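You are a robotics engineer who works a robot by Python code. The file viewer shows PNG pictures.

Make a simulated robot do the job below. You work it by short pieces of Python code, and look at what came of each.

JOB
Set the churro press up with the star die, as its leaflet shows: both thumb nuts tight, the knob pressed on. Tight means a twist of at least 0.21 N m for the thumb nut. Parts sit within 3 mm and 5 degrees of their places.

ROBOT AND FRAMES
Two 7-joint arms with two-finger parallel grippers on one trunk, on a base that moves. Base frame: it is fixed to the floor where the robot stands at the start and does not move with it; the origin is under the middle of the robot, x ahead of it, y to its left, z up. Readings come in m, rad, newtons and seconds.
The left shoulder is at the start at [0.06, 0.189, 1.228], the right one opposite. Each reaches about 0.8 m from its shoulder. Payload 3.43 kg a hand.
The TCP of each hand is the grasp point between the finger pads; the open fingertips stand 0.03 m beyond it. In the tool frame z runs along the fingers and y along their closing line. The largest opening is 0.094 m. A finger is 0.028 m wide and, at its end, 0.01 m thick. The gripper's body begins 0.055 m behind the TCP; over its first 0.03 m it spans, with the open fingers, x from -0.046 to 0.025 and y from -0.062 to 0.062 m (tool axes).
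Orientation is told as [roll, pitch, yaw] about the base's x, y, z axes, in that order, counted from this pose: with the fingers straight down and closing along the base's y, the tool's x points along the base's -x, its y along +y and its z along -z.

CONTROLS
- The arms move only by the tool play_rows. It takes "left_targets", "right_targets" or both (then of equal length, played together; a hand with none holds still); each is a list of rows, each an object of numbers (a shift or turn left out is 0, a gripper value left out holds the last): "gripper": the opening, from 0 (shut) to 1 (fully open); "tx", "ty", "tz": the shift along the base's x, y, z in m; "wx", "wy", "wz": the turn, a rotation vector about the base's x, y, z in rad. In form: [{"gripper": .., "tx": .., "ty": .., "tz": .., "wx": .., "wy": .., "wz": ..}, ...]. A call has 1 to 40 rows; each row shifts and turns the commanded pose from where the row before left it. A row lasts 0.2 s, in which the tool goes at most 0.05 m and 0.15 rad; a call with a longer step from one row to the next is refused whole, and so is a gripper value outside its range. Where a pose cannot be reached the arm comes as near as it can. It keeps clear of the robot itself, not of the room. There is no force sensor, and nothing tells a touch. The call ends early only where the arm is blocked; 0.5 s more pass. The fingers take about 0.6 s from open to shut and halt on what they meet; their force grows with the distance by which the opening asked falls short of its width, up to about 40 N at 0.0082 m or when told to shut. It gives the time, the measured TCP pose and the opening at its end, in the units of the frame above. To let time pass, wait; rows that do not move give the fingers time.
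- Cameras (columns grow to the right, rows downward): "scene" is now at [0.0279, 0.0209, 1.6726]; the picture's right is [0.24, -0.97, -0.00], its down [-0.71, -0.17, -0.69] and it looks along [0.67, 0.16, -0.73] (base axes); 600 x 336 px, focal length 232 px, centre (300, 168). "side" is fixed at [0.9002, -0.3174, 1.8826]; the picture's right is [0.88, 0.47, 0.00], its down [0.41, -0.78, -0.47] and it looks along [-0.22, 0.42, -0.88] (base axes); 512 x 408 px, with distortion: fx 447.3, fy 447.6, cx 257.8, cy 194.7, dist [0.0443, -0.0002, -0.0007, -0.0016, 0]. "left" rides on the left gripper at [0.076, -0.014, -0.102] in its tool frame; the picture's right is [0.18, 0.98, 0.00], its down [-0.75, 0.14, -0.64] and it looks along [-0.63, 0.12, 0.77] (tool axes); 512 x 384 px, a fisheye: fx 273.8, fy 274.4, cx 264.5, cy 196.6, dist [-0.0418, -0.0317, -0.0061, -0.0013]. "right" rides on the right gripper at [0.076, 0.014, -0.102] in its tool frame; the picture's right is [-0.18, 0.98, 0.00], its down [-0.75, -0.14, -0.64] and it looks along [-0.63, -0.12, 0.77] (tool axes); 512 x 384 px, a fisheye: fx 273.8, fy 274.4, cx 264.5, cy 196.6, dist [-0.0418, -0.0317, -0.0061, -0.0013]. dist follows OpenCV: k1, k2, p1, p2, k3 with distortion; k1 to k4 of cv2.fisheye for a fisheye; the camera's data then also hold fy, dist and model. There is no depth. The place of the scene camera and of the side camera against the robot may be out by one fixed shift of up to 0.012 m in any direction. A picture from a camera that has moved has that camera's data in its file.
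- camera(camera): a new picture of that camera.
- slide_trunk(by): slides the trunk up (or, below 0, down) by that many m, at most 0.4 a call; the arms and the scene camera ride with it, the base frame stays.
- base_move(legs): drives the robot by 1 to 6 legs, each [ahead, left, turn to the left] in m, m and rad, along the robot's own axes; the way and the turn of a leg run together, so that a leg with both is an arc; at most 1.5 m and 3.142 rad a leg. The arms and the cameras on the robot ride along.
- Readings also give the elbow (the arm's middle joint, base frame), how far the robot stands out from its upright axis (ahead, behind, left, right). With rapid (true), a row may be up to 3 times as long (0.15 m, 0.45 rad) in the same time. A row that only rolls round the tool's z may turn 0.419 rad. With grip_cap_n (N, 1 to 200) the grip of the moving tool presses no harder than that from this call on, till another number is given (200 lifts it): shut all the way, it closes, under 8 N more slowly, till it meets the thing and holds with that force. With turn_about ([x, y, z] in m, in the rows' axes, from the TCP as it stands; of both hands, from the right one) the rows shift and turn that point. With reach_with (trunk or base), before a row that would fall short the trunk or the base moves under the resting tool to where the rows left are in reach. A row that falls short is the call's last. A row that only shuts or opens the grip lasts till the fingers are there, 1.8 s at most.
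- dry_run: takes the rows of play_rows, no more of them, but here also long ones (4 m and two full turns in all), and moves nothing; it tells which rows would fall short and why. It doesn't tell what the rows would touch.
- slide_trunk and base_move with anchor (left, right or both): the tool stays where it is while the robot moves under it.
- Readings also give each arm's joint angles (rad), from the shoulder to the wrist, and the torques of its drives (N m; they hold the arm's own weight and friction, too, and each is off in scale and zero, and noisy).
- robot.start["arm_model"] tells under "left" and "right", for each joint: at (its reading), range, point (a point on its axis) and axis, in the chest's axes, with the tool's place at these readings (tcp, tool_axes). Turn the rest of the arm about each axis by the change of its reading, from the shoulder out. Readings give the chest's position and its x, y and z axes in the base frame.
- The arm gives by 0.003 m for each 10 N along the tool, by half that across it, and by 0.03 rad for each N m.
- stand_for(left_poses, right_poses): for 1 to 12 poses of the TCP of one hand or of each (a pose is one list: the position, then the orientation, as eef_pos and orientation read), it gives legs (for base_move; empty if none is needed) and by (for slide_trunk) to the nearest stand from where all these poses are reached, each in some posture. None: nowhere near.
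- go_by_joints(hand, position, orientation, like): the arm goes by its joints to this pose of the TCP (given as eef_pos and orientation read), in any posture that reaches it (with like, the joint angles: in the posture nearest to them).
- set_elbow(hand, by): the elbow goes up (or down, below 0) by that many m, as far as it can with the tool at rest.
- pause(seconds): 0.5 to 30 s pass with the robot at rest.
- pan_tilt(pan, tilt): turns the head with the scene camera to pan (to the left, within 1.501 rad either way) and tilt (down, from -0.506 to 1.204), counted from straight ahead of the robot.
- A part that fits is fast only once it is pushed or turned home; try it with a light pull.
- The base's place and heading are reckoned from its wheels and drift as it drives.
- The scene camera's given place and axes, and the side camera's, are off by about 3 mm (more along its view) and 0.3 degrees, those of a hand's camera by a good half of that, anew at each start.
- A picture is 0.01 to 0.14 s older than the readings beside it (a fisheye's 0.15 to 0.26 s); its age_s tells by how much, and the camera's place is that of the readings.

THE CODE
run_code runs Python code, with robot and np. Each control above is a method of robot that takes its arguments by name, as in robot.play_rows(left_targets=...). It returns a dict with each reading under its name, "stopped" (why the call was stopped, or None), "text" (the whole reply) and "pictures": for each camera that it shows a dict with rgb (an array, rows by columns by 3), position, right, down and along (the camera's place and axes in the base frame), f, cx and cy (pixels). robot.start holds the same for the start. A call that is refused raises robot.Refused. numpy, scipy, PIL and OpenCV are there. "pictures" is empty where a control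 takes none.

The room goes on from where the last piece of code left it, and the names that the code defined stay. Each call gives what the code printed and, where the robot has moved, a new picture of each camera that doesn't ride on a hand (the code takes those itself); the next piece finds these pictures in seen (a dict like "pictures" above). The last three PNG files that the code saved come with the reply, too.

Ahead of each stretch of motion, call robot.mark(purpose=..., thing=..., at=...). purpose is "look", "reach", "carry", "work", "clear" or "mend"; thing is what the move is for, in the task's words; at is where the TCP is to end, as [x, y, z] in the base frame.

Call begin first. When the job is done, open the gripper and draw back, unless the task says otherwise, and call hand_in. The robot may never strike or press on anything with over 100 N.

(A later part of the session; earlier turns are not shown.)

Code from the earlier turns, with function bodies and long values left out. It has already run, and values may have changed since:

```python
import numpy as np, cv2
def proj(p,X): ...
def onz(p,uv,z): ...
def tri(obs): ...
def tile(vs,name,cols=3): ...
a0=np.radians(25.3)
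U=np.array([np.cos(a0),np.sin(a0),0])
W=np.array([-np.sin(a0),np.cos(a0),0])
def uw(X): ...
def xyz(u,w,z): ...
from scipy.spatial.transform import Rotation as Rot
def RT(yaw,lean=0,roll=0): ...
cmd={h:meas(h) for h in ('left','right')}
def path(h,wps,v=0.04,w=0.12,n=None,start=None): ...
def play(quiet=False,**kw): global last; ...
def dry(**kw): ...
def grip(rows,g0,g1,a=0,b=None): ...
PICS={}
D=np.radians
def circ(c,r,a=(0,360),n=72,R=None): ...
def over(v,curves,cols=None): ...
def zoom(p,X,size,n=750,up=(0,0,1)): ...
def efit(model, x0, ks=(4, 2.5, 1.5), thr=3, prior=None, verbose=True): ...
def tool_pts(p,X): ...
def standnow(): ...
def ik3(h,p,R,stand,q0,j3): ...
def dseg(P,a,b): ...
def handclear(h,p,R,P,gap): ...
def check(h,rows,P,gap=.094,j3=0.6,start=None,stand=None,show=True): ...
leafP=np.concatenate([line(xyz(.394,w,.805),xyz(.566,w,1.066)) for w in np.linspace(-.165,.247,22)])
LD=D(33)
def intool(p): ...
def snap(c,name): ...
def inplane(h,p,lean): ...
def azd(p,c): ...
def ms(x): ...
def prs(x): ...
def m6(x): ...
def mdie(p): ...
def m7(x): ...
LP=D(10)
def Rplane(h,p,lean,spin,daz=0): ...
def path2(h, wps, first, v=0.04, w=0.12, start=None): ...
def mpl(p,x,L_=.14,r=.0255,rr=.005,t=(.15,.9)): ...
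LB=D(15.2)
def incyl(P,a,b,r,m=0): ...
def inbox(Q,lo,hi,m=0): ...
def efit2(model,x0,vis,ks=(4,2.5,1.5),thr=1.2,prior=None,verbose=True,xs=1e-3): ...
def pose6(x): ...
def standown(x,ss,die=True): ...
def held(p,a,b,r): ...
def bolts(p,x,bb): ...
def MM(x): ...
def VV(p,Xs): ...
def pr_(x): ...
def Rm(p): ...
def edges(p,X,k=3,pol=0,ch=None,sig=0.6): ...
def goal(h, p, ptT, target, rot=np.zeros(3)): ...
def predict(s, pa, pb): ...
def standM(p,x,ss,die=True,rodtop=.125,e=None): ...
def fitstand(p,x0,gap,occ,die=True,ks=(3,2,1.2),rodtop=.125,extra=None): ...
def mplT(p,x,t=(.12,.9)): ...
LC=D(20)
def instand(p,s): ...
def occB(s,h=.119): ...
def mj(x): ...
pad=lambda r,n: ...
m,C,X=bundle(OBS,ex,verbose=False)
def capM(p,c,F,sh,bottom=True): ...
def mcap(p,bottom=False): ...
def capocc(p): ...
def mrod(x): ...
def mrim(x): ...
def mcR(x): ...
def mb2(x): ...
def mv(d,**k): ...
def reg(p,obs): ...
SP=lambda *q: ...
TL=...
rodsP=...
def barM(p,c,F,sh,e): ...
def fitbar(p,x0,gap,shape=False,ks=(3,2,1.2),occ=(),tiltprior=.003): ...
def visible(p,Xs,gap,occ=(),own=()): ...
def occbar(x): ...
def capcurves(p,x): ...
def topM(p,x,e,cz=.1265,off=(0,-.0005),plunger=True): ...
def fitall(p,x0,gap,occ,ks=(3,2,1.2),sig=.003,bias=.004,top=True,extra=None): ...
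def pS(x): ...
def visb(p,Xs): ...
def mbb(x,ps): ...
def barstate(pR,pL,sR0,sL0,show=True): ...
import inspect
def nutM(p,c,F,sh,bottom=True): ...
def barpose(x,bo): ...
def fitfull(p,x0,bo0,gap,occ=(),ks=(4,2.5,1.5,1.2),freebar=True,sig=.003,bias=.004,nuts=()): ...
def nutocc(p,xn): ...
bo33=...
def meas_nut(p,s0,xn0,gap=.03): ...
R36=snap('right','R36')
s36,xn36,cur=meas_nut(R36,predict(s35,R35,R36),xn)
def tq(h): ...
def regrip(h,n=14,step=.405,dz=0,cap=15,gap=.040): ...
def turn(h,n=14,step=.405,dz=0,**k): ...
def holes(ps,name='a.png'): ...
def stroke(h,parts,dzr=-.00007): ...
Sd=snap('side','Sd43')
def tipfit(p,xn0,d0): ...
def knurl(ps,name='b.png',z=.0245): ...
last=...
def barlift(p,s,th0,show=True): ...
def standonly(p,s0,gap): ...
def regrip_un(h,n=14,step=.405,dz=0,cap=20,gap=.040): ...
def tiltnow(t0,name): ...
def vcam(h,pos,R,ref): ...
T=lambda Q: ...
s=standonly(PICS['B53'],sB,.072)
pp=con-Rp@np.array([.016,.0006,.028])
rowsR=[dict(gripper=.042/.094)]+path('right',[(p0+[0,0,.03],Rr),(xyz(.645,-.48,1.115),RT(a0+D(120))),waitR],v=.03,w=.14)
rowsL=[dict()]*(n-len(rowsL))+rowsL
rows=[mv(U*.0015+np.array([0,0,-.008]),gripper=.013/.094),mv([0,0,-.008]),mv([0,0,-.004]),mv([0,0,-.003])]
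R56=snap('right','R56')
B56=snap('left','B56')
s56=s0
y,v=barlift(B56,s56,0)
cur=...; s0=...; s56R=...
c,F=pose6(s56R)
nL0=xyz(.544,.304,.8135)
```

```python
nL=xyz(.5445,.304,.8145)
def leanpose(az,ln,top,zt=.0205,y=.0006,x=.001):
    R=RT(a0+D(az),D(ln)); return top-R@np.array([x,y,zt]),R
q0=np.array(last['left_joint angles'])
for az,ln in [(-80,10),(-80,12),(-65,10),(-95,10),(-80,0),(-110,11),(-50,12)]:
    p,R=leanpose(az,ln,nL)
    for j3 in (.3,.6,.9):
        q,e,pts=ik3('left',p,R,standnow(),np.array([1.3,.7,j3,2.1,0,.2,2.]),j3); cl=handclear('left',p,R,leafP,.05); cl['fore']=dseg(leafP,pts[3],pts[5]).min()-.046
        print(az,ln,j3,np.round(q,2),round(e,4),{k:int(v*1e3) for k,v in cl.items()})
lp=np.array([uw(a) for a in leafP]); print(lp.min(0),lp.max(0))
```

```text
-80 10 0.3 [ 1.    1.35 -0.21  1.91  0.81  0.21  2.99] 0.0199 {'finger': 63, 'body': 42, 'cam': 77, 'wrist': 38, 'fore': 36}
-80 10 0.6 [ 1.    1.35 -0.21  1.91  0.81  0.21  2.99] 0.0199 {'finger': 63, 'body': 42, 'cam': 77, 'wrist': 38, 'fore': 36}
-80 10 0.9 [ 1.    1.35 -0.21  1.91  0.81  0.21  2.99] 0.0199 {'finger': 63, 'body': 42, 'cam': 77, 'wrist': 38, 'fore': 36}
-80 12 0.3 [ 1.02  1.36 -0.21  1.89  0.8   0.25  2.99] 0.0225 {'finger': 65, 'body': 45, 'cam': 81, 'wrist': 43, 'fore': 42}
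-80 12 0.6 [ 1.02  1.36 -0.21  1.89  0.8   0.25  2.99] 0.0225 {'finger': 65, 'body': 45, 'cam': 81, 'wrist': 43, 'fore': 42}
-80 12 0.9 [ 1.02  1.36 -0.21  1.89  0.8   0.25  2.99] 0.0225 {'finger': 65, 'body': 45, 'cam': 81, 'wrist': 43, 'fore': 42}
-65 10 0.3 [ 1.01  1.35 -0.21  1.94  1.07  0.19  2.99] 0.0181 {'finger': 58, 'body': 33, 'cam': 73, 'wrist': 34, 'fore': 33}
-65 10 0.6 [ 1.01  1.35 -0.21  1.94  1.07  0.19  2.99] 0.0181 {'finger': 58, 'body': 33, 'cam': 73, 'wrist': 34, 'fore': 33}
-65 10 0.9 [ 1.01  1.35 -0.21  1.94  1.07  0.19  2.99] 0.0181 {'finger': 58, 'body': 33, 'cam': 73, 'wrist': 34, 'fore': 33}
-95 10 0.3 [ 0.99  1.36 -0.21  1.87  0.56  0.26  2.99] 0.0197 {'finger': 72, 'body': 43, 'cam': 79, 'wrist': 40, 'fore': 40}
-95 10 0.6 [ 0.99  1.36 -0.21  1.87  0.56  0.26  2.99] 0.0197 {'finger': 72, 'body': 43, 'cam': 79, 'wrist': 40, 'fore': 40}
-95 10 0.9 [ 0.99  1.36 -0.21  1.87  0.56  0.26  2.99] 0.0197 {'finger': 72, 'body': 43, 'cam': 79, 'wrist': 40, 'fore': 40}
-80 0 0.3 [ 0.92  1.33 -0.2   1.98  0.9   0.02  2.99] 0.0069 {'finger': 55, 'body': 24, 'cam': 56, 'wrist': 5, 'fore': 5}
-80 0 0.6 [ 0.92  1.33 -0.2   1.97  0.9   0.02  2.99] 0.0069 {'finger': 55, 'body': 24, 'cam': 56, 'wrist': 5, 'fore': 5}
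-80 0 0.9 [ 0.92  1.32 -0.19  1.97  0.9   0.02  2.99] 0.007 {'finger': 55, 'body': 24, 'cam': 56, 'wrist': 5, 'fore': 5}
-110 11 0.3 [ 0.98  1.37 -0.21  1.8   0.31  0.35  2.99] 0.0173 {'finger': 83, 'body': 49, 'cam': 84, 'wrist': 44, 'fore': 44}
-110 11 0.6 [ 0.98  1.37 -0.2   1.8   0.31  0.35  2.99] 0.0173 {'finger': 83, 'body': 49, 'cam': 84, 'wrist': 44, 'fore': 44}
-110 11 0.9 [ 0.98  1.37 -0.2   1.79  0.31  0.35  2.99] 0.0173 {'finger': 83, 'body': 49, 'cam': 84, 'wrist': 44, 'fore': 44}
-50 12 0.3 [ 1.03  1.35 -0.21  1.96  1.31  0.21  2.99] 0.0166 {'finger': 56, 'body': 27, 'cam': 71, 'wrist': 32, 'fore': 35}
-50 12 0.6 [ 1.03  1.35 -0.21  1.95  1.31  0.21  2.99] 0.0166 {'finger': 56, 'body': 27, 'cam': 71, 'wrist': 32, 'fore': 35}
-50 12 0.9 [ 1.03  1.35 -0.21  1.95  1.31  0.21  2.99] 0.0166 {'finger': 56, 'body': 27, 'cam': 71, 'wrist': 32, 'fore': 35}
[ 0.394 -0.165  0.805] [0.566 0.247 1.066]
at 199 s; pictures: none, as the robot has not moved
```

```python
for az,ln in [(-80,10),(-95,10),(-110,11),(-120,12)]:
    p,R=leanpose(az,ln,nL)
    for j3 in (.0,.4,.8):
        q,e,pts=ik3('left',p,R,standnow(),np.array([1.0,1.,j3,1.9,.5,.2,-2.5]),j3); cl=handclear('left',p,R,leafP,.05); cl['fore']=dseg(leafP,pts[3],pts[5]).min()-.046
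        print(az,ln,j3,np.round(q,2),round(e,4),{k:int(v*1e3) for k,v in cl.items()})
print(last["left joints allow a turn about the tool's z of"], last['left_joint angles'])
```

```text
-80 10 0.0 [ 0.98  1.26  0.    1.7   0.34  0.33 -2.78] 0.0 {'finger': 63, 'body': 42, 'cam': 77, 'wrist': 38, 'fore': 44}
-80 10 0.4 [ 0.98  1.07  0.39  1.45  0.3   0.38 -2.74] 0.0 {'finger': 63, 'body': 42, 'cam': 77, 'wrist': 38, 'fore': 43}
-80 10 0.8 [ 0.98  0.9   0.77  1.16  0.25  0.46 -2.68] 0.0 {'finger': 63, 'body': 42, 'cam': 77, 'wrist': 38, 'fore': 40}
-95 10 0.0 [ 0.96  1.27  0.    1.67  0.21  0.36 -2.9 ] 0.0 {'finger': 72, 'body': 43, 'cam': 79, 'wrist': 40, 'fore': 41}
-95 10 0.4 [ 0.96  1.08  0.39  1.43  0.19  0.41 -2.87] 0.0 {'finger': 72, 'body': 43, 'cam': 79, 'wrist': 40, 'fore': 39}
-95 10 0.8 [ 0.96  0.9   0.77  1.13  0.16  0.5  -2.84] 0.0 {'finger': 72, 'body': 43, 'cam': 79, 'wrist': 40, 'fore': 36}
-110 11 0.0 [ 0.93  0.94  0.72  1.13  0.07  0.54 -2.99] 0.001 {'finger': 83, 'body': 49, 'cam': 84, 'wrist': 44, 'fore': 33}
-110 11 0.4 [ 0.94  0.89  0.84  1.03  0.07  0.57 -2.99] 0.0006 {'finger': 83, 'body': 49, 'cam': 84, 'wrist': 44, 'fore': 32}
-110 11 0.8 [ 0.94  0.85  0.94  0.93  0.07  0.61 -2.99] 0.0002 {'finger': 83, 'body': 49, 'cam': 84, 'wrist': 44, 'fore': 30}
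-120 12 0.0 [ 0.9   1.38 -0.19  1.72 -0.07  0.44 -2.99] 0.0093 {'finger': 91, 'body': 54, 'cam': 86, 'wrist': 46, 'fore': 31}
-120 12 0.4 [ 0.9   1.36 -0.15  1.7  -0.07  0.44 -2.99] 0.0093 {'finger': 91, 'body': 54, 'cam': 86, 'wrist': 46, 'fore': 31}
-120 12 0.8 [ 0.9   1.34 -0.1   1.68 -0.07  0.44 -2.99] 0.0093 {'finger': 91, 'body': 54, 'cam': 86, 'wrist': 46, 'fore': 31}
[1.571, -4.712] [-0.763, 0.328, 0.583, 1.646, 0.88, 0.44, -1.669]
at 199 s; pictures: none, as the robot has not moved
```

```python
p0,Rl=cmd['left']
gp,Rn=leanpose(-75,11,nL)
preN=gp+[0,0,.04]+W*.003
RL=lambda az,ln:RT(a0+D(az),D(ln))
rows=path('left',[(p0+[0,0,.03]+W*.005,Rl),(xyz(.645,-.24,1.13),RL(-84,18)),(xyz(.655,0,1.145),RL(-72,8)),(xyz(.62,.24,1.145),RL(-68,5)),(xyz(.56,.345,1.09),RL(-70,9)),(xyz(.545,.335,.97),RL(-75,11)),(preN,Rn)],v=.045)
grip(rows,.013,.05,4,12)
print(len(rows))
check('left',rows,np.r_[leafP,rodsP],gap=.013,j3=.5,show=True)
_=dry(left=rows+[mv([0,0,-.04])])
```

```text
25
[ 0.637 -0.328  1.075] [-0.76  0.34  0.5   1.69  0.83  0.46 -1.61] 0.0 {'finger': 11, 'body': 96, 'cam': 73, 'wrist': 121, 'fore': 175}
[ 0.637 -0.317  1.101] [-0.74  0.27  0.5   1.71  0.73  0.51 -1.52] 0.0 {'finger': 38, 'body': 123, 'cam': 90, 'wrist': 144, 'fore': 195}
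[ 0.641 -0.279  1.121] [-0.68  0.17  0.5   1.75  0.57  0.56 -1.38] 0.0 {'finger': 71, 'body': 123, 'cam': 110, 'wrist': 151, 'fore': 213}
[ 0.645 -0.235  1.131] [-0.6   0.1   0.5   1.81  0.45  0.6  -1.3 ] 0.0 {'finger': 96, 'body': 117, 'cam': 125, 'wrist': 155, 'fore': 223}
[ 0.648 -0.195  1.135] [-0.51  0.05  0.5   1.85  0.39  0.62 -1.29] 0.0 {'finger': 76, 'body': 118, 'cam': 133, 'wrist': 159, 'fore': 230}
[ 0.651 -0.154  1.139] [-0.41  0.01  0.5   1.89  0.34  0.65 -1.3 ] 0.0 {'finger': 74, 'body': 123, 'cam': 140, 'wrist': 164, 'fore': 236}
[ 0.654 -0.112  1.142] [-0.31 -0.02  0.5   1.92  0.29  0.68 -1.33] 0.0 {'finger': 75, 'body': 128, 'cam': 146, 'wrist': 168, 'fore': 241}
[ 0.655 -0.07   1.144] [-0.19 -0.04  0.5   1.93  0.25  0.71 -1.38] 0.0 {'finger': 75, 'body': 131, 'cam': 150, 'wrist': 172, 'fore': 245}
[ 0.656 -0.029  1.145] [-0.07 -0.05  0.5   1.93  0.22  0.73 -1.45] 0.0 {'finger': 75, 'body': 132, 'cam': 153, 'wrist': 173, 'fore': 246}
[0.654 0.012 1.145] [ 0.06 -0.04  0.5   1.92  0.2   0.75 -1.53] 0.0 {'finger': 72, 'body': 133, 'cam': 154, 'wrist': 173, 'fore': 247}
[0.652 0.054 1.145] [ 0.18 -0.03  0.5   1.9   0.18  0.77 -1.62] 0.0 {'finger': 69, 'body': 133, 'cam': 155, 'wrist': 173, 'fore': 247}
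[0.649 0.097 1.145] [ 0.31 -0.    0.5   1.86  0.15  0.8  -1.71] 0.0 {'finger': 65, 'body': 132, 'cam': 155, 'wrist': 172, 'fore': 246}
[0.644 0.14  1.145] [ 0.43  0.04  0.5   1.8   0.13  0.83 -1.8 ] 0.0 {'finger': 62, 'body': 132, 'cam': 154, 'wrist': 170, 'fore': 245}
[0.637 0.181 1.145] [ 0.53  0.08  0.5   1.74  0.12  0.86 -1.89] 0.0 {'finger': 58, 'body': 131, 'cam': 155, 'wrist': 168, 'fore': 244}
[0.627 0.22  1.145] [ 0.63  0.12  0.5   1.67  0.11  0.89 -1.97] 0.0 {'finger': 53, 'body': 131, 'cam': 161, 'wrist': 166, 'fore': 242}
[0.613 0.256 1.144] [ 0.73  0.17  0.5   1.6   0.1   0.92 -2.06] 0.0 {'finger': 46, 'body': 131, 'cam': 172, 'wrist': 162, 'fore': 239}
[0.591 0.298 1.131] [ 0.85  0.25  0.5   1.52  0.12  0.94 -2.2 ] 0.0 {'finger': 41, 'body': 123, 'cam': 185, 'wrist': 155, 'fore': 232}
[0.569 0.333 1.109] [ 0.95  0.35  0.49  1.44  0.13  0.95 -2.33] 0.0 {'finger': 63, 'body': 112, 'cam': 183, 'wrist': 150, 'fore': 224}
[0.559 0.345 1.084] [ 1.    0.42  0.5   1.41  0.15  0.92 -2.4 ] 0.0 {'finger': 72, 'body': 98, 'cam': 172, 'wrist': 138, 'fore': 210}
[0.553 0.344 1.047] [ 1.01  0.49  0.5   1.43  0.17  0.85 -2.47] 0.0 {'finger': 68, 'body': 74, 'cam': 146, 'wrist': 112, 'fore': 180}
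[0.548 0.339 1.001] [ 1.02  0.59  0.5   1.45  0.19  0.75 -2.54] 0.0 {'finger': 64, 'body': 57, 'cam': 119, 'wrist': 84, 'fore': 144}
[0.544 0.333 0.959] [ 1.02  0.69  0.5   1.46  0.21  0.65 -2.59] 0.0 {'finger': 62, 'body': 47, 'cam': 101, 'wrist': 65, 'fore': 112}
[0.543 0.324 0.918] [ 1.01  0.79  0.5   1.46  0.25  0.55 -2.62] 0.0 {'finger': 58, 'body': 40, 'cam': 88, 'wrist': 51, 'fore': 84}
[0.543 0.314 0.887] [ 1.    0.87  0.5   1.45  0.28  0.48 -2.65] 0.0 {'finger': 54, 'body': 36, 'cam': 78, 'wrist': 40, 'fore': 65}
[0.543 0.31  0.875] [ 1.    0.9   0.5   1.44  0.3   0.45 -2.66] 0.0 {'finger': 53, 'body': 35, 'cam': 74, 'wrist': 37, 'fore': 58}
min mm {'finger': 11, 'body': 35, 'cam': 73, 'wrist': 37, 'fore': 58}
every row is in reach
at 199 s; pictures: scene, side
```

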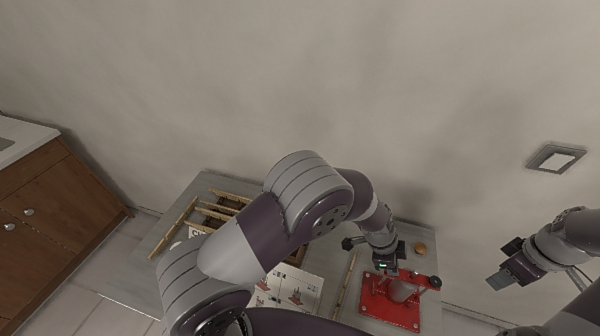

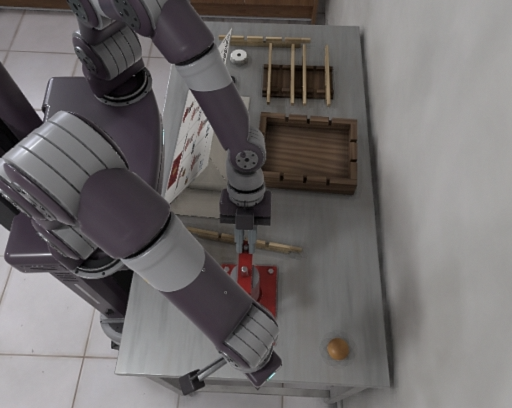

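```python
rows=path('left',[(p0+[0,0,.03]+W*.005,Rl),(xyz(.645,-.24,1.13),RL(-84,18)),(xyz(.655,0,1.145),RL(-72,7)),(xyz(.62,.24,1.142),RL(-68,2)),(xyz(.56,.342,1.085),RL(-70,5)),(xyz(.545,.338,.97),RL(-75,11)),(preN,Rn)],v=.045)
grip(rows,.013,.05,4,12)
check('left',rows,np.r_[leafP,rodsP],gap=.013,j3=.5,show=False)
robot.mark(purpose='reach',thing='thumb nut',at=list(gp))
play(left=rows+[dict(),dict(),dict()])
B57=snap('left','B57'); p=B57
tile([over(zoom(p,nL,.1,750),[circ(nL,.015,n=24)]),p],'a.png',2)
```

```text
min mm {'finger': 11, 'body': 35, 'cam': 73, 'wrist': 37, 'fore': 58}
left t 204.8 pos [0.3571 0.5122 0.8757] uw [0.5417 0.3105 0.8757] err mm [-1.6  0.1  0.9] rot [-0.005  -0.0004  0.0009] gap 0.05 
  q [1.0, 0.855, 0.581, 1.398, 0.297, 0.469, -2.662] tq [-0.2, -13.68, -7.5, -2.14, 0.05, 0.11, -0.01] stopped None
B57 camtcp-cmd [-1.3 -0.2 -0.4] [-0.0038 -0.0018  0.0021] read-cmd [-1.6  0.1  0.9]
at 205 s; pictures: scene, side, a.png
```

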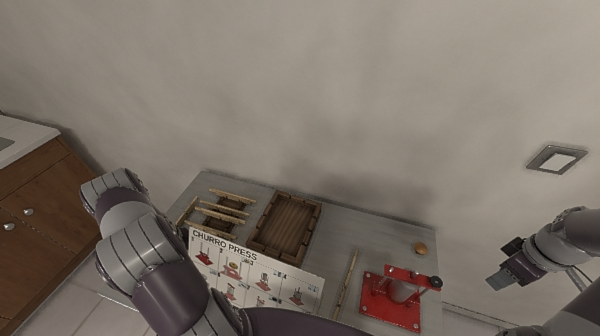

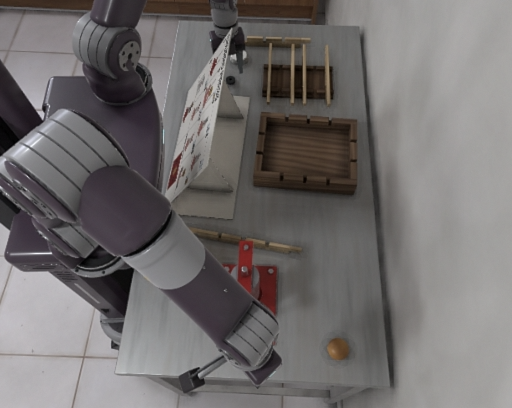

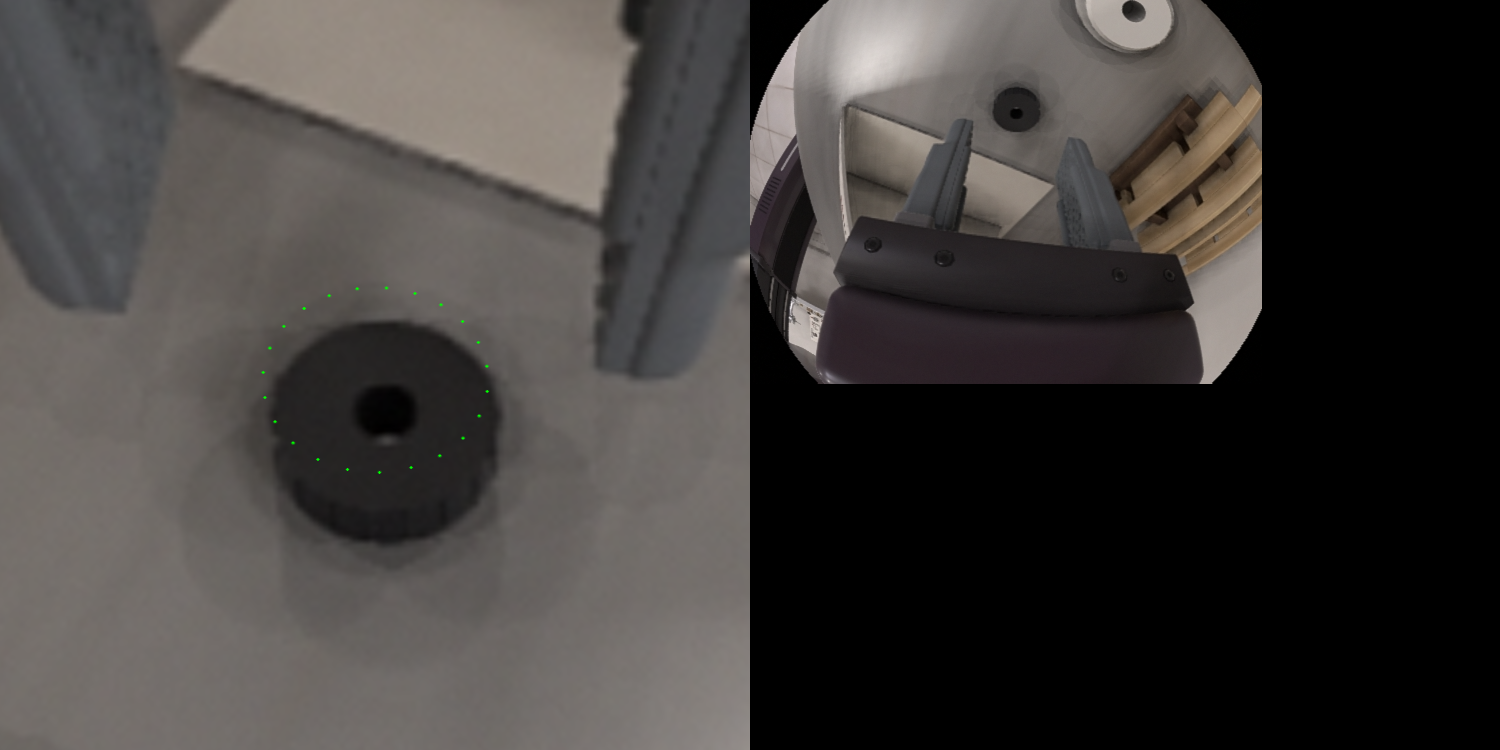

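```python
v=zoom(p,nL,.1,750); c0=onz(v,(386,414),.8145)
x=efit(lambda x:nutM(p,np.r_[x[:2],0.8145],np.eye(3),x[2:]),np.r_[c0[:2],.015,.0042,.009],ks=(2,1.2,1),thr=2)
print(uw(np.r_[x[:2],.8145]))
nL1=efit(lambda x:nutM(p,x,np.eye(3),[.0152,.0042,.009]),np.r_[x[:2],.8145],ks=(2,1.2,1),thr=2); print(uw(nL1))
tile([over(zoom(p,nL1,.05,600),[m[1] for m in nutM(p,nL1,np.eye(3),[.0152,.0042,.009])])],'a.png',1)
```

```text
fit [0.3573 0.5102 0.0149 0.0041 0.0091] rms px 0.2 n 84 sd mm [0.04 0.04 0.04 0.03 0.19]
[0.541  0.3086 0.8145]
fit [0.3587 0.509  0.8115] rms px 0.21 n 84 sd mm [0.1  0.09 0.2 ]
[0.5418 0.3068 0.8115]
at 205 s; pictures: a.png
```

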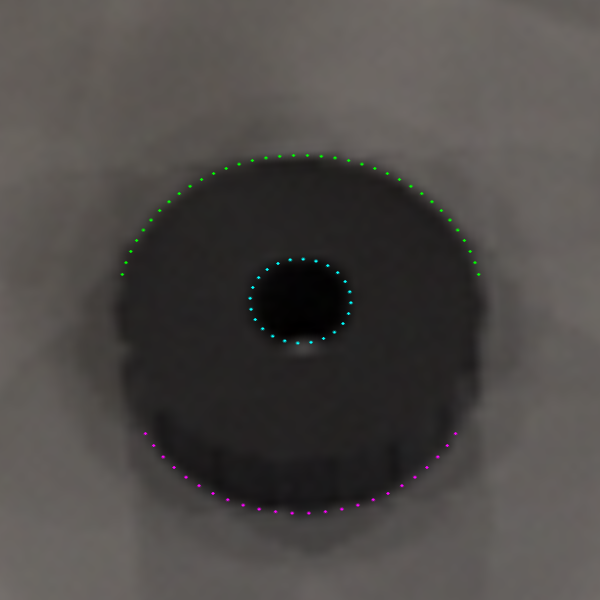

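```python
nL2=(nL1+np.r_[x[:2],.8145])/2
g,Rg=goal('left',B57,np.array([.001,.0006,.0203]),nL2)
print(uw(g),uw(cmd['left'][0]))
rows=path('left',[(g,Rg)],v=.02)
grip(rows,.05,.044)
rows+= [dict(),dict(gripper=0.0),dict(),dict()]
play(left=rows,grip_cap_n=20)
B58=snap('left','B58'); p=intool(B58)
FN=B58['tcp'][1].T   # nut axes (base) in the tool frame
xl=efit(lambda x:nutM(p,x[:3],FN,[.0151,.0042,.009]),[.001,.0006,.0203],ks=(4,2.5,1.5,1),thr=2)
tile([over(zoom(p,xl,.07,700,up=(0,0,-1)),[m[1] for m in nutM(p,xl,FN,[.0151,.0042,.009])]),zoom(p,xl,.07,700,up=(0,0,-1))],'a.png',2)
print(uw(tool_pts(B58,xl)))
```

```text
[0.5413 0.3101 0.8335] [0.5432 0.3097 0.8748]
left t 207.3 pos [0.356  0.5116 0.8327] uw [0.5405 0.3104 0.8327] err mm [-0.9 -0.1 -0.8] rot [-0.002   0.0008  0.    ] gap 0.0272 
  q [0.998, 0.983, 0.588, 1.299, 0.314, 0.431, -2.683] tq [-0.1, -13.45, -7.52, -2.27, -0.02, 0.17, 0.01] stopped None
B58 camtcp-cmd [ 0.2  0.5 -0.8] [-0.0019  0.0007  0.0003] read-cmd [-0.9 -0.1 -0.8]
fit [0.003  0.0008 0.0193] rms px 0.3 n 76 sd mm [0.14 0.05 0.23]
[0.5426 0.3098 0.8131]
at 207 s; pictures: scene, side, a.png
```

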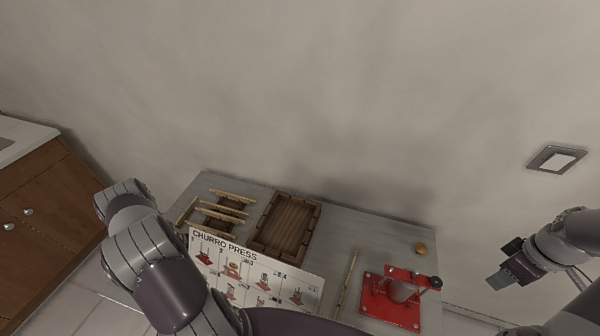

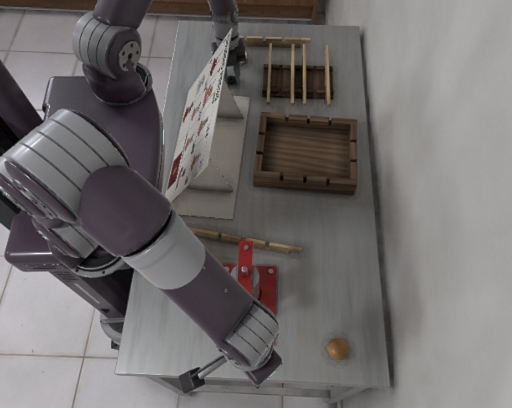

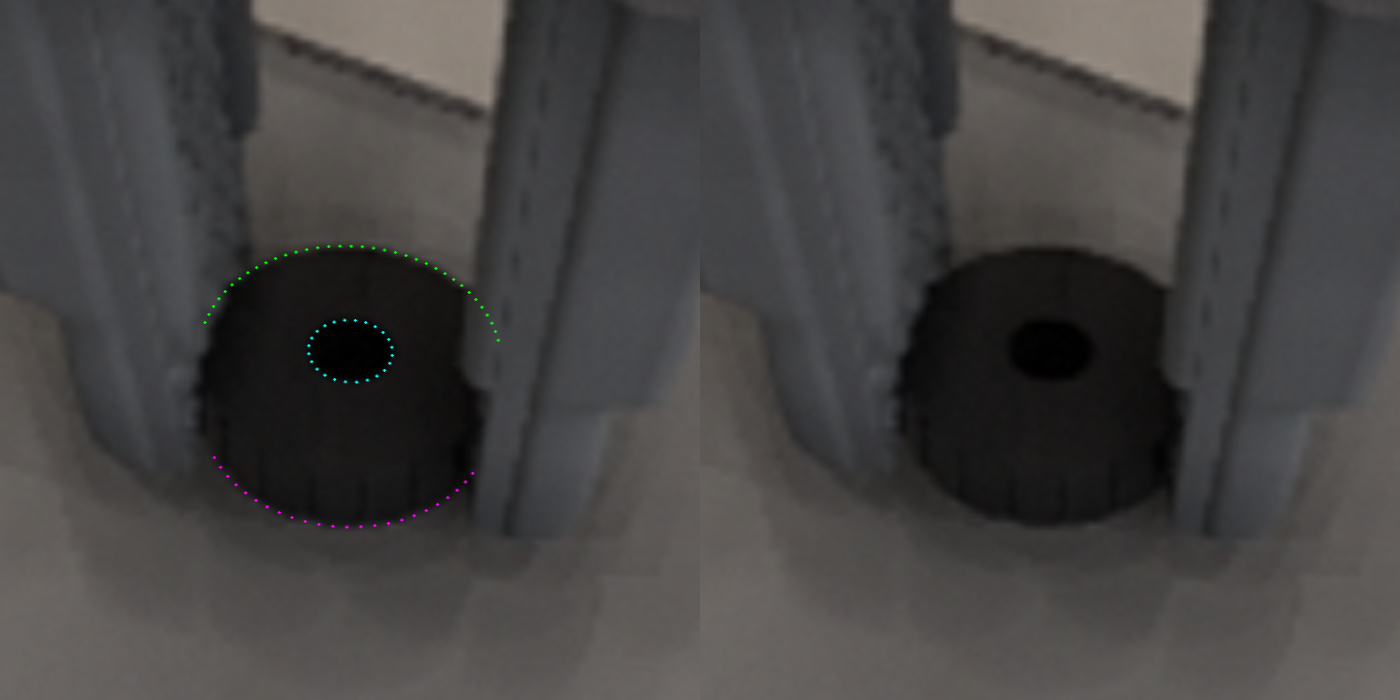

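```python
cL,FL=pose6(s56); rodLt=cL+FL@[0,.056,.151]
p0,Rl=cmd['left']
Rend=Rot.from_euler('z',D(75+35)).as_matrix()@Rl
nbl=xl-FN[:,2]*.0134
hovL=rodLt+[0,0,.02]-Rend@nbl
print(uw(hovL))
rows=path('left',[(p0+[0,0,.04]+W*.004,Rl),(xyz(.545,.338,.97),RL(-75,11)),(xyz(.56,.342,1.085),RL(-66,6)),(xyz(.62,.24,1.142),RL(-50,5)),(xyz(.655,0,1.147),RL(-15,9)),(xyz(.645,-.22,1.13),RL(20,11)),(hovL+W*.025+[0,0,.013],RL(33,11)),(hovL,Rend)],v=.045)
print(len(rows))
check('left',rows,np.r_[leafP,rodsP],gap=.03,j3=.55,show=True)
_=dry(left=rows+[mv([0,0,-.028])])
for az in (20,35,50):
    R=RL(az,11); print(az,handclear('left',rodLt-[0,0,.008]-R@nbl,R,np.array([cL+FL@[0,0,z] for z in np.linspace(.14,.174,10)]),.04))
```

```text
[ 0.6376 -0.3349  1.089 ]
26
[0.541 0.311 0.846] [ 1.    0.96  0.55  1.35  0.31  0.44 -2.68] 0.0 {'finger': 67, 'body': 42, 'cam': 79, 'wrist': 41, 'fore': 52}
[0.541 0.315 0.878] [ 1.    0.87  0.55  1.4   0.29  0.48 -2.65] 0.0 {'finger': 62, 'body': 38, 'cam': 79, 'wrist': 42, 'fore': 63}
[0.542 0.325 0.917] [ 1.01  0.77  0.55  1.42  0.24  0.56 -2.62] 0.0 {'finger': 65, 'body': 42, 'cam': 89, 'wrist': 52, 'fore': 85}
[0.544 0.336 0.956] [ 1.02  0.68  0.55  1.42  0.21  0.66 -2.58] 0.0 {'finger': 69, 'body': 49, 'cam': 103, 'wrist': 67, 'fore': 113}
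[0.547 0.341 0.998] [ 1.01  0.57  0.55  1.42  0.18  0.74 -2.53] 0.0 {'finger': 71, 'body': 58, 'cam': 118, 'wrist': 83, 'fore': 142}
[0.552 0.343 1.043] [ 1.    0.46  0.55  1.44  0.14  0.8  -2.42] 0.0 {'finger': 70, 'body': 68, 'cam': 140, 'wrist': 106, 'fore': 173}
[0.559 0.343 1.08 ] [ 0.97  0.37  0.55  1.44  0.11  0.85 -2.3 ] 0.0 {'finger': 70, 'body': 89, 'cam': 163, 'wrist': 129, 'fore': 200}
[0.57  0.33  1.105] [ 0.93  0.3   0.55  1.46  0.11  0.89 -2.17] 0.0 {'finger': 57, 'body': 104, 'cam': 176, 'wrist': 142, 'fore': 216}
[0.591 0.297 1.126] [ 0.84  0.21  0.55  1.52  0.11  0.9  -1.99] 0.0 {'finger': 39, 'body': 117, 'cam': 177, 'wrist': 149, 'fore': 226}
[0.613 0.256 1.14 ] [ 0.73  0.13  0.55  1.59  0.11  0.89 -1.79] 0.0 {'finger': 46, 'body': 126, 'cam': 164, 'wrist': 158, 'fore': 235}
[0.627 0.22  1.143] [ 0.63  0.08  0.55  1.66  0.12  0.85 -1.61] 0.0 {'finger': 56, 'body': 129, 'cam': 154, 'wrist': 163, 'fore': 239}
[0.637 0.183 1.144] [ 0.53  0.02  0.55  1.74  0.13  0.8  -1.42] 0.0 {'finger': 64, 'body': 131, 'cam': 151, 'wrist': 166, 'fore': 241}
[0.644 0.142 1.145] [ 0.42 -0.03  0.55  1.82  0.14  0.76 -1.23] 0.0 {'finger': 71, 'body': 133, 'cam': 151, 'wrist': 168, 'fore': 243}
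[0.649 0.1   1.146] [ 0.3  -0.08  0.55  1.89  0.15  0.71 -1.01] 0.0 {'finger': 78, 'body': 134, 'cam': 151, 'wrist': 170, 'fore': 243}
[0.652 0.058 1.147] [ 0.16 -0.12  0.55  1.94  0.14  0.66 -0.76] 0.0 {'finger': 82, 'body': 136, 'cam': 150, 'wrist': 170, 'fore': 243}
[0.654 0.017 1.147] [ 0.02 -0.14  0.55  1.97  0.1   0.62 -0.48] 0.0 {'finger': 86, 'body': 137, 'cam': 149, 'wrist': 170, 'fore': 243}
[ 0.655 -0.023  1.147] [-0.13 -0.15  0.55  1.98  0.04  0.6  -0.18] 0.0 {'finger': 89, 'body': 138, 'cam': 148, 'wrist': 170, 'fore': 242}
[ 0.655 -0.062  1.145] [-0.28 -0.13  0.55  1.97 -0.04  0.58  0.14] 0.0 {'finger': 90, 'body': 138, 'cam': 146, 'wrist': 168, 'fore': 240}
[ 0.653 -0.101  1.143] [-0.43 -0.1   0.55  1.95 -0.12  0.59  0.46] 0.0 {'finger': 90, 'body': 137, 'cam': 143, 'wrist': 164, 'fore': 237}
[ 0.651 -0.139  1.14 ] [-0.56 -0.06  0.55  1.89 -0.19  0.61  0.76] 0.0 {'finger': 84, 'body': 130, 'cam': 138, 'wrist': 160, 'fore': 233}
[ 0.648 -0.178  1.135] [-0.69  0.01  0.55  1.82 -0.23  0.65  1.02] 0.0 {'finger': 77, 'body': 124, 'cam': 142, 'wrist': 156, 'fore': 229}
[ 0.645 -0.217  1.13 ] [-0.79  0.09  0.55  1.72 -0.26  0.71  1.24] 0.0 {'finger': 76, 'body': 118, 'cam': 157, 'wrist': 158, 'fore': 230}
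[ 0.642 -0.256  1.122] [-0.88  0.18  0.55  1.6  -0.26  0.76  1.43] 0.0 {'finger': 78, 'body': 122, 'cam': 167, 'wrist': 166, 'fore': 235}
[ 0.638 -0.295  1.108] [-0.95  0.29  0.55  1.47 -0.26  0.82  1.6 ] 0.0 {'finger': 44, 'body': 106, 'cam': 139, 'wrist': 149, 'fore': 220}
[ 0.637 -0.324  1.095] [-1.    0.38  0.55  1.36 -0.25  0.86  1.68] 0.0 {'finger': 26, 'body': 86, 'cam': 123, 'wrist': 125, 'fore': 199}
[ 0.638 -0.335  1.089] [-1.01  0.42  0.55  1.31 -0.25  0.87  1.71] 0.0 {'finger': 23, 'body': 80, 'cam': 117, 'wrist': 116, 'fore': 191}
min mm {'finger': 23, 'body': 38, 'cam': 79, 'wrist': 41, 'fore': 52}
every row is in reach
20 {'finger': np.float64(0.0156509179000295), 'body': np.float64(0.05374490048530131), 'cam': np.float64(0.10425112545796042), 'wrist': np.float64(0.0900629987099255)}
35 {'finger': np.float64(0.018899697363420193), 'body': np.float64(0.0515934546774822), 'cam': np.float64(0.09444519012246773), 'wrist': np.float64(0.08769878601355609)}
50 {'finger': np.float64(0.027590470116399604), 'body': np.float64(0.05190052969946584), 'cam': np.float64(0.08617538815434002), 'wrist': np.float64(0.0857205993432938)}
at 207 s; pictures: scene, side
```

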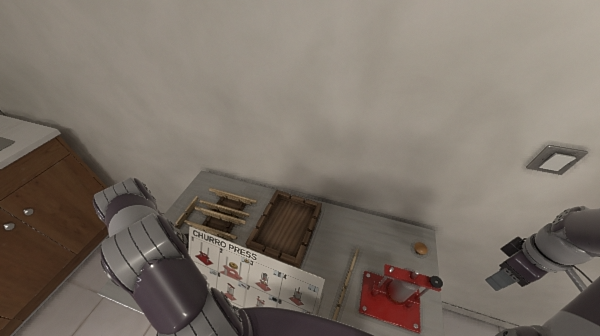

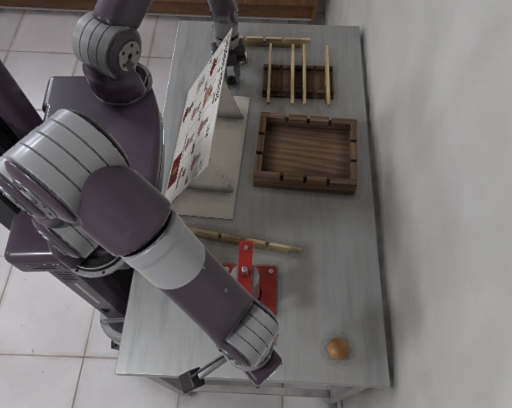

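```python
robot.mark(purpose='carry',thing='thumb nut',at=list(hovL-[0,0,.028]))
play(left=rows+[dict(),dict(),dict()])
B59=snap('left','B59'); R59=snap('right','R59'); p=intool(B59)
def nutfitL(p,x0,F0,free=True):
    Ff=lambda x:Rot.from_rotvec([0,x[3],0]).as_matrix()@F0
    x=efit(lambda x:nutM(intool(p),x[:3],Ff(x),[.0151,.0042,.009]),np.r_[x0,0],ks=(2.5,1.5,1),thr=2,prior=lambda x:x[3]/(.03 if free else .001)*.3)
    return x[:3],Ff(x)
xl2,FN2=nutfitL(B59,xl,FN)
def occN(p,x,Fn):
    a=tool_pts(p,x); return [(a,a-p['tcp'][1]@Fn[:,2]*.0095,.016)]
s0=predict(s56,B56,B59); bo=np.array([0.,0.,0.005,.1385])
for it in range(3):
    s59,bo59,cur=fitfull(B59,s0,bo,.03,occN(B59,xl2,FN2),ks=(5,3,2,1.2) if it==0 else (2,1.2),nuts=(-1,)); s0=s59
c,F=pose6(s59); tip=c+F@[0,.056,.151]
print('nut bottom in stand',F.T@(tool_pts(B59,xl2-FN2[:,2]*.0134)-c),'nut axis',F.T@B59['tcp'][1]@FN2[:,2])
tile([over(zoom(B59,tip,.08,750),cur+[circ(tip,.003,n=16),circ(tip-[0,0,.0125],.004,n=16)],[0]*len(cur)+[2,1]),over(zoom(B59,c+[0,0,.05],.33,750),cur,[0]*len(cur))],'a.png',2)
tile([zoom(R59,xyz(.638,-.345,1.045),.12,750)],'b.png',1)
```

```text
left t 213.9 pos [ 0.7174 -0.0286  1.0876] uw [ 0.6364 -0.3324  1.0876] err mm [-2.2  1.7 -1.4] rot [ 0.0084 -0.0014 -0.0008] gap 0.0272 
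  q [-1.016, 0.471, 0.41, 1.44, -0.269, 0.836, 1.73] tq [-0.14, -12.53, -9.24, -4.62, -0.22, 0.07, 0.01] stopped None
B59 camtcp-cmd [-2.1 -0.4 -0.5] [ 0.0078 -0.0006 -0.0004] read-cmd [-2.2  1.7 -1.4]
R59 camtcp-cmd [ 0.8 -1.2 -0.7] [ 0.0034 -0.0018 -0.0031] read-cmd [-0.2 -0.4 -1.2]
fit [0.0028 0.0008 0.0194 0.004 ] rms px 0.26 n 80 sd mm [0.14 0.05 0.28 6.57]
rms 0.38 med 0.18 n 334
stand [ 0.6341 -0.3925  0.8878] [-0.0043  0.0014  0.0077] bar [-0.0001  0.0003  0.0111  0.1383] top [ 0.6346 -0.392   1.0378]
rms 0.38 med 0.18 n 341
stand [ 0.6341 -0.3925  0.8877] [-0.0042  0.0016  0.0077] bar [-0.0001  0.0003  0.0111  0.1384] top [ 0.6346 -0.392   1.0377]
rms 0.38 med 0.18 n 340
stand [ 0.6342 -0.3925  0.8877] [-0.0042  0.0016  0.0078] bar [-0.0001  0.0003  0.0112  0.1384] top [ 0.6346 -0.392   1.0377]
nut bottom in stand [0.0016 0.059  0.1681] nut axis [-0.0021 -0.0086  1.    ]
at 214 s; pictures: scene, side, a.png, b.png
```

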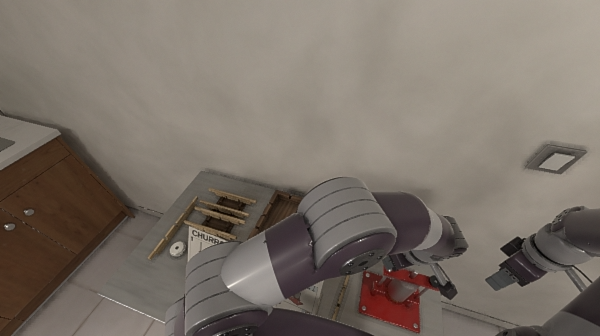

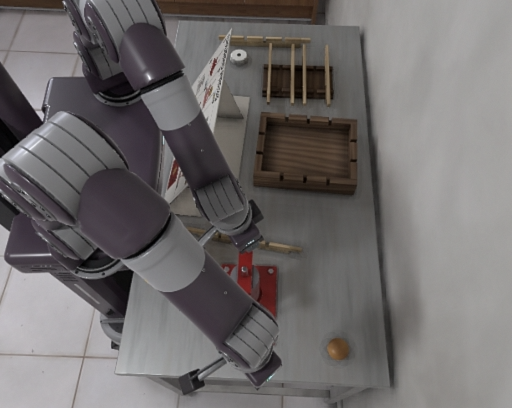

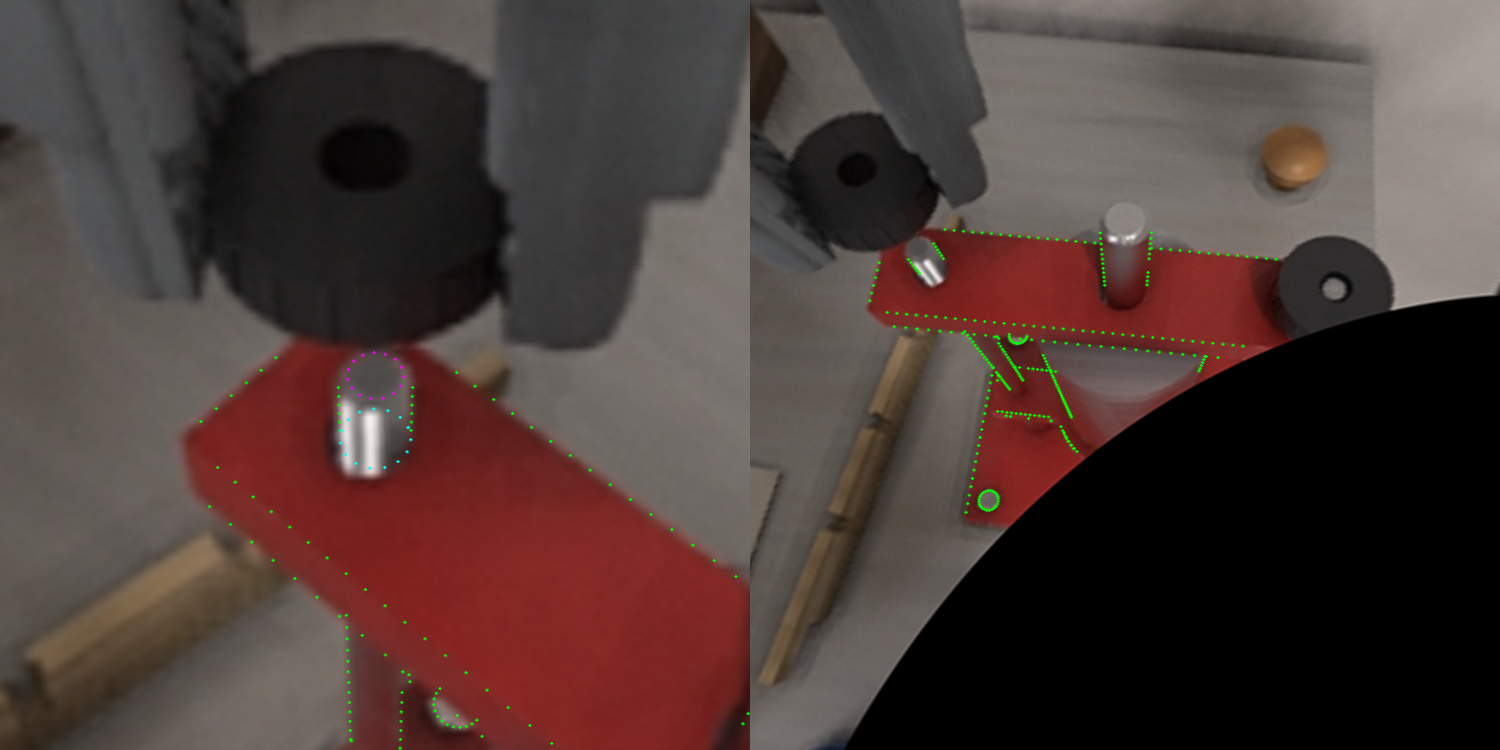

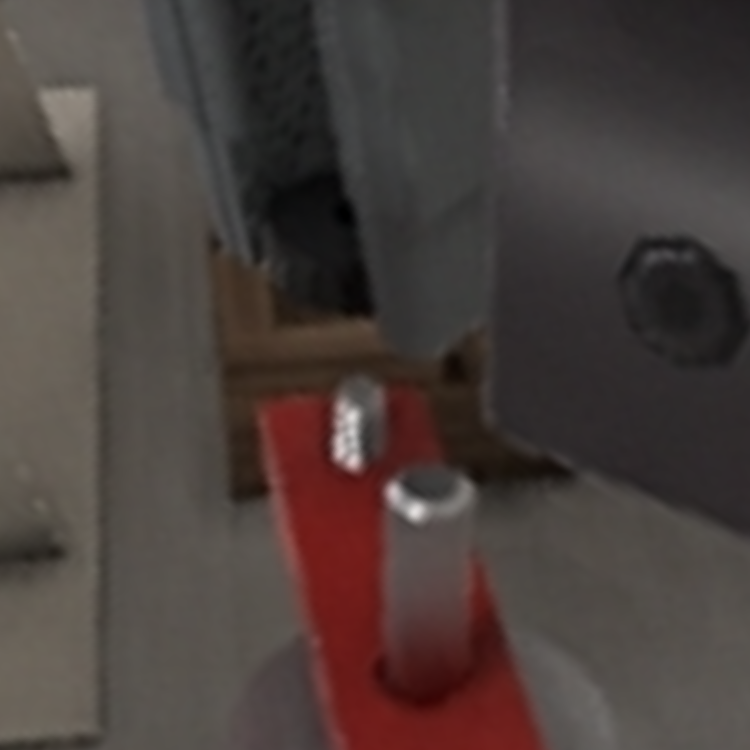

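```python
s0=predict(s56R,R56,R59)
def occL(pl):
    tp,tR=pl['tcp']
    def f(P):
        Q=(P-tp)@tR; return inbox(Q,[-.018,-.036,-.06],[.02,.036,.036])|inbox(Q,[-.05,-.065,-.2],[.03,.065,-.05])
    return f
for it in range(2): s59R,bo59R,curR=fitfull(R59,s0,bo59,.042,[occL(B59)],ks=(4,2.5,1.5,1.2),nuts=(-1,)); s0=s59R
v=zoom(R59,xyz(.638,-.345,1.045),.12,750)
qR=instand(v|{'tcp':R59['tcp']},s59R); qL=instand(B59,s59)
cc,FF=pose6(s59); ntop=FF.T@(tool_pts(B59,xl2)-cc)
print('left only',ntop,'in right view',proj(qR,ntop),'tip',proj(qR,np.array([0,.056,.151])))
print(tri([(qR,(346,212)),(qL,proj(qL,ntop))]))
qq=instand(R59,s59R); z=zoom(qq,np.array([0,.056,.168]),.055,750)
z=dict(z); im=z['rgb'].astype(float); z['rgb']=(np.clip(im/140,0,1)**.6*255).astype(np.uint8)
tile([z,over(z,[circ(ntop,.0151,n=48),circ(ntop,.0042,n=20),circ(ntop-[0,0,.009],.0151,n=48),circ([0,.056,.151],.003,n=16)])],'a.png',2)
```

```text
rms 0.37 med 0.19 n 443
stand [ 0.6371 -0.3947  0.8859] [-0.0055 -0.0013  0.009 ] bar [0.     0.0006 0.0157 0.1392] top [ 0.6373 -0.3939  1.0359]
rms 0.37 med 0.19 n 441
stand [ 0.6371 -0.3947  0.8859] [-0.0055 -0.0012  0.0091] bar [0.     0.0006 0.0158 0.1392] top [ 0.6373 -0.3939  1.0359]
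left only [0.0016 0.0588 0.1815] in right view [367.1664 223.8681] tip [360.8169 392.8274]
(array([-0.002 ,  0.0555,  0.1862]), [array([ 1.6, -1.8]), array([ 0.2, -0.7])])
at 214 s; pictures: a.png
```

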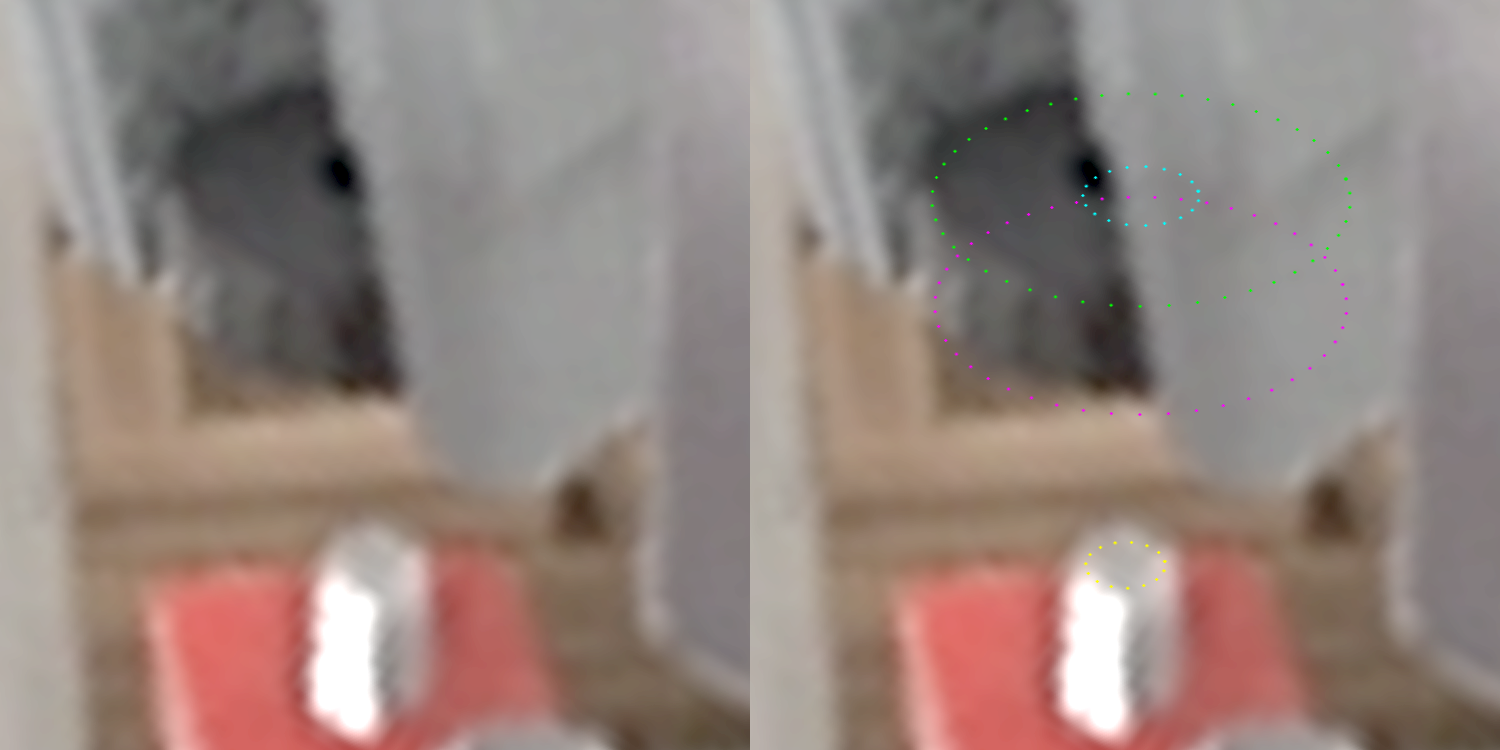

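```python
d=U*(-.001)+W*(-.0024)
rows=[mv(d*.7+[0,0,-.006]),mv(d*.3+[0,0,-.006]),mv([0,0,-.0035])]
play(left=rows+[dict(),dict()])
def measL(name,sprev,Bprev,sRprev,Rprev,x0,F0):
    B=snap('left','B'+name); R=snap('right','R'+name)
    x,Fn=nutfitL(B,x0,F0,False)
    s0=predict(sprev,Bprev,B)
    for it in range(2): s,_,cur=fitfull(B,s0,bo59,.03,occN(B,x,Fn),ks=(4,2.5,1.5,1.2) if it==0 else (2,1.2),nuts=(-1,),freebar=False); s0=s
    c,F=pose6(s); nt=F.T@(tool_pts(B,x)-c); print('nut top in stand',nt,'tcp',F.T@(B['tcp'][0]-c),'with first grip',F.T@(tool_pts(B,xl2)-c))
    sR,_,_=fitfull(R,predict(sRprev,Rprev,R),bo59R,.042,[occL(B)],ks=(3,1.5,1.2),nuts=(-1,),freebar=False)
    z=dict(zoom(instand(R,sR),np.array([0,.056,.155]),.055,750)); z['rgb']=(np.clip(z['rgb']/140.,0,1)**.6*255).astype(np.uint8)
    tip=c+F@[0,.056,.151]
    tile([over(zoom(B,tip,.08,750),cur+[circ(tip,.003,n=16)],[0]*len(cur)+[2]),over(z,[circ(nt,.0151,n=48),circ(nt,.0042,n=20),circ(nt-[0,0,.009],.0151,n=48),circ([0,.056,.151],.003,n=16)])],'a.png',2)
    return B,R,s,sR,nt
B60,R60,s60,s60R,nt=measL('60',s59,B59,s59R,R59,xl2,FN2)
```

```text
left t 215.0 pos [ 0.7196 -0.0315  1.0737] uw [ 0.6371 -0.336   1.0737] err mm [-0.1  1.4  0.2] rot [ 0.0084 -0.0014 -0.0008] gap 0.0272 
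  q [-1.019, 0.503, 0.422, 1.426, -0.278, 0.808, 1.744] tq [-0.16, -13.09, -9.21, -4.34, -0.14, 0.02, -0.02] stopped None
B60 camtcp-cmd [0.8 0.8 0.6] [ 0.0079  0.0009 -0.001 ] read-cmd [-0.1  1.4  0.2]
R60 camtcp-cmd [ 0.7 -1.2 -0.6] [ 0.0034 -0.0019 -0.003 ] read-cmd [-0.3 -0.4 -1.2]
fit [0.0027 0.0009 0.0196 0.0001] rms px 0.28 n 80 sd mm [0.13 0.05 0.22 0.93]
rms 0.39 med 0.18 n 338
stand [ 0.6345 -0.3934  0.8883] [-0.0051  0.0041  0.0063] bar [-0.0001  0.0003  0.0112  0.1384] top [ 0.6354 -0.393   1.0383]
rms 0.4 med 0.17 n 335
stand [ 0.6345 -0.3934  0.8883] [-0.0051  0.004   0.0063] bar [-0.0001  0.0003  0.0112  0.1384] top [ 0.6353 -0.393   1.0383]
nut top in stand [0.003  0.0575 0.1662] tcp [0.0024 0.0559 0.1859] with first grip [0.0029 0.0573 0.1664]
rms 0.38 med 0.18 n 428
stand [ 0.6369 -0.3946  0.8858] [-0.0055 -0.0011  0.0092] bar [0.     0.0006 0.0158 0.1392] top [ 0.6371 -0.3937  1.0358]
at 215 s; pictures: scene, side, a.png
```

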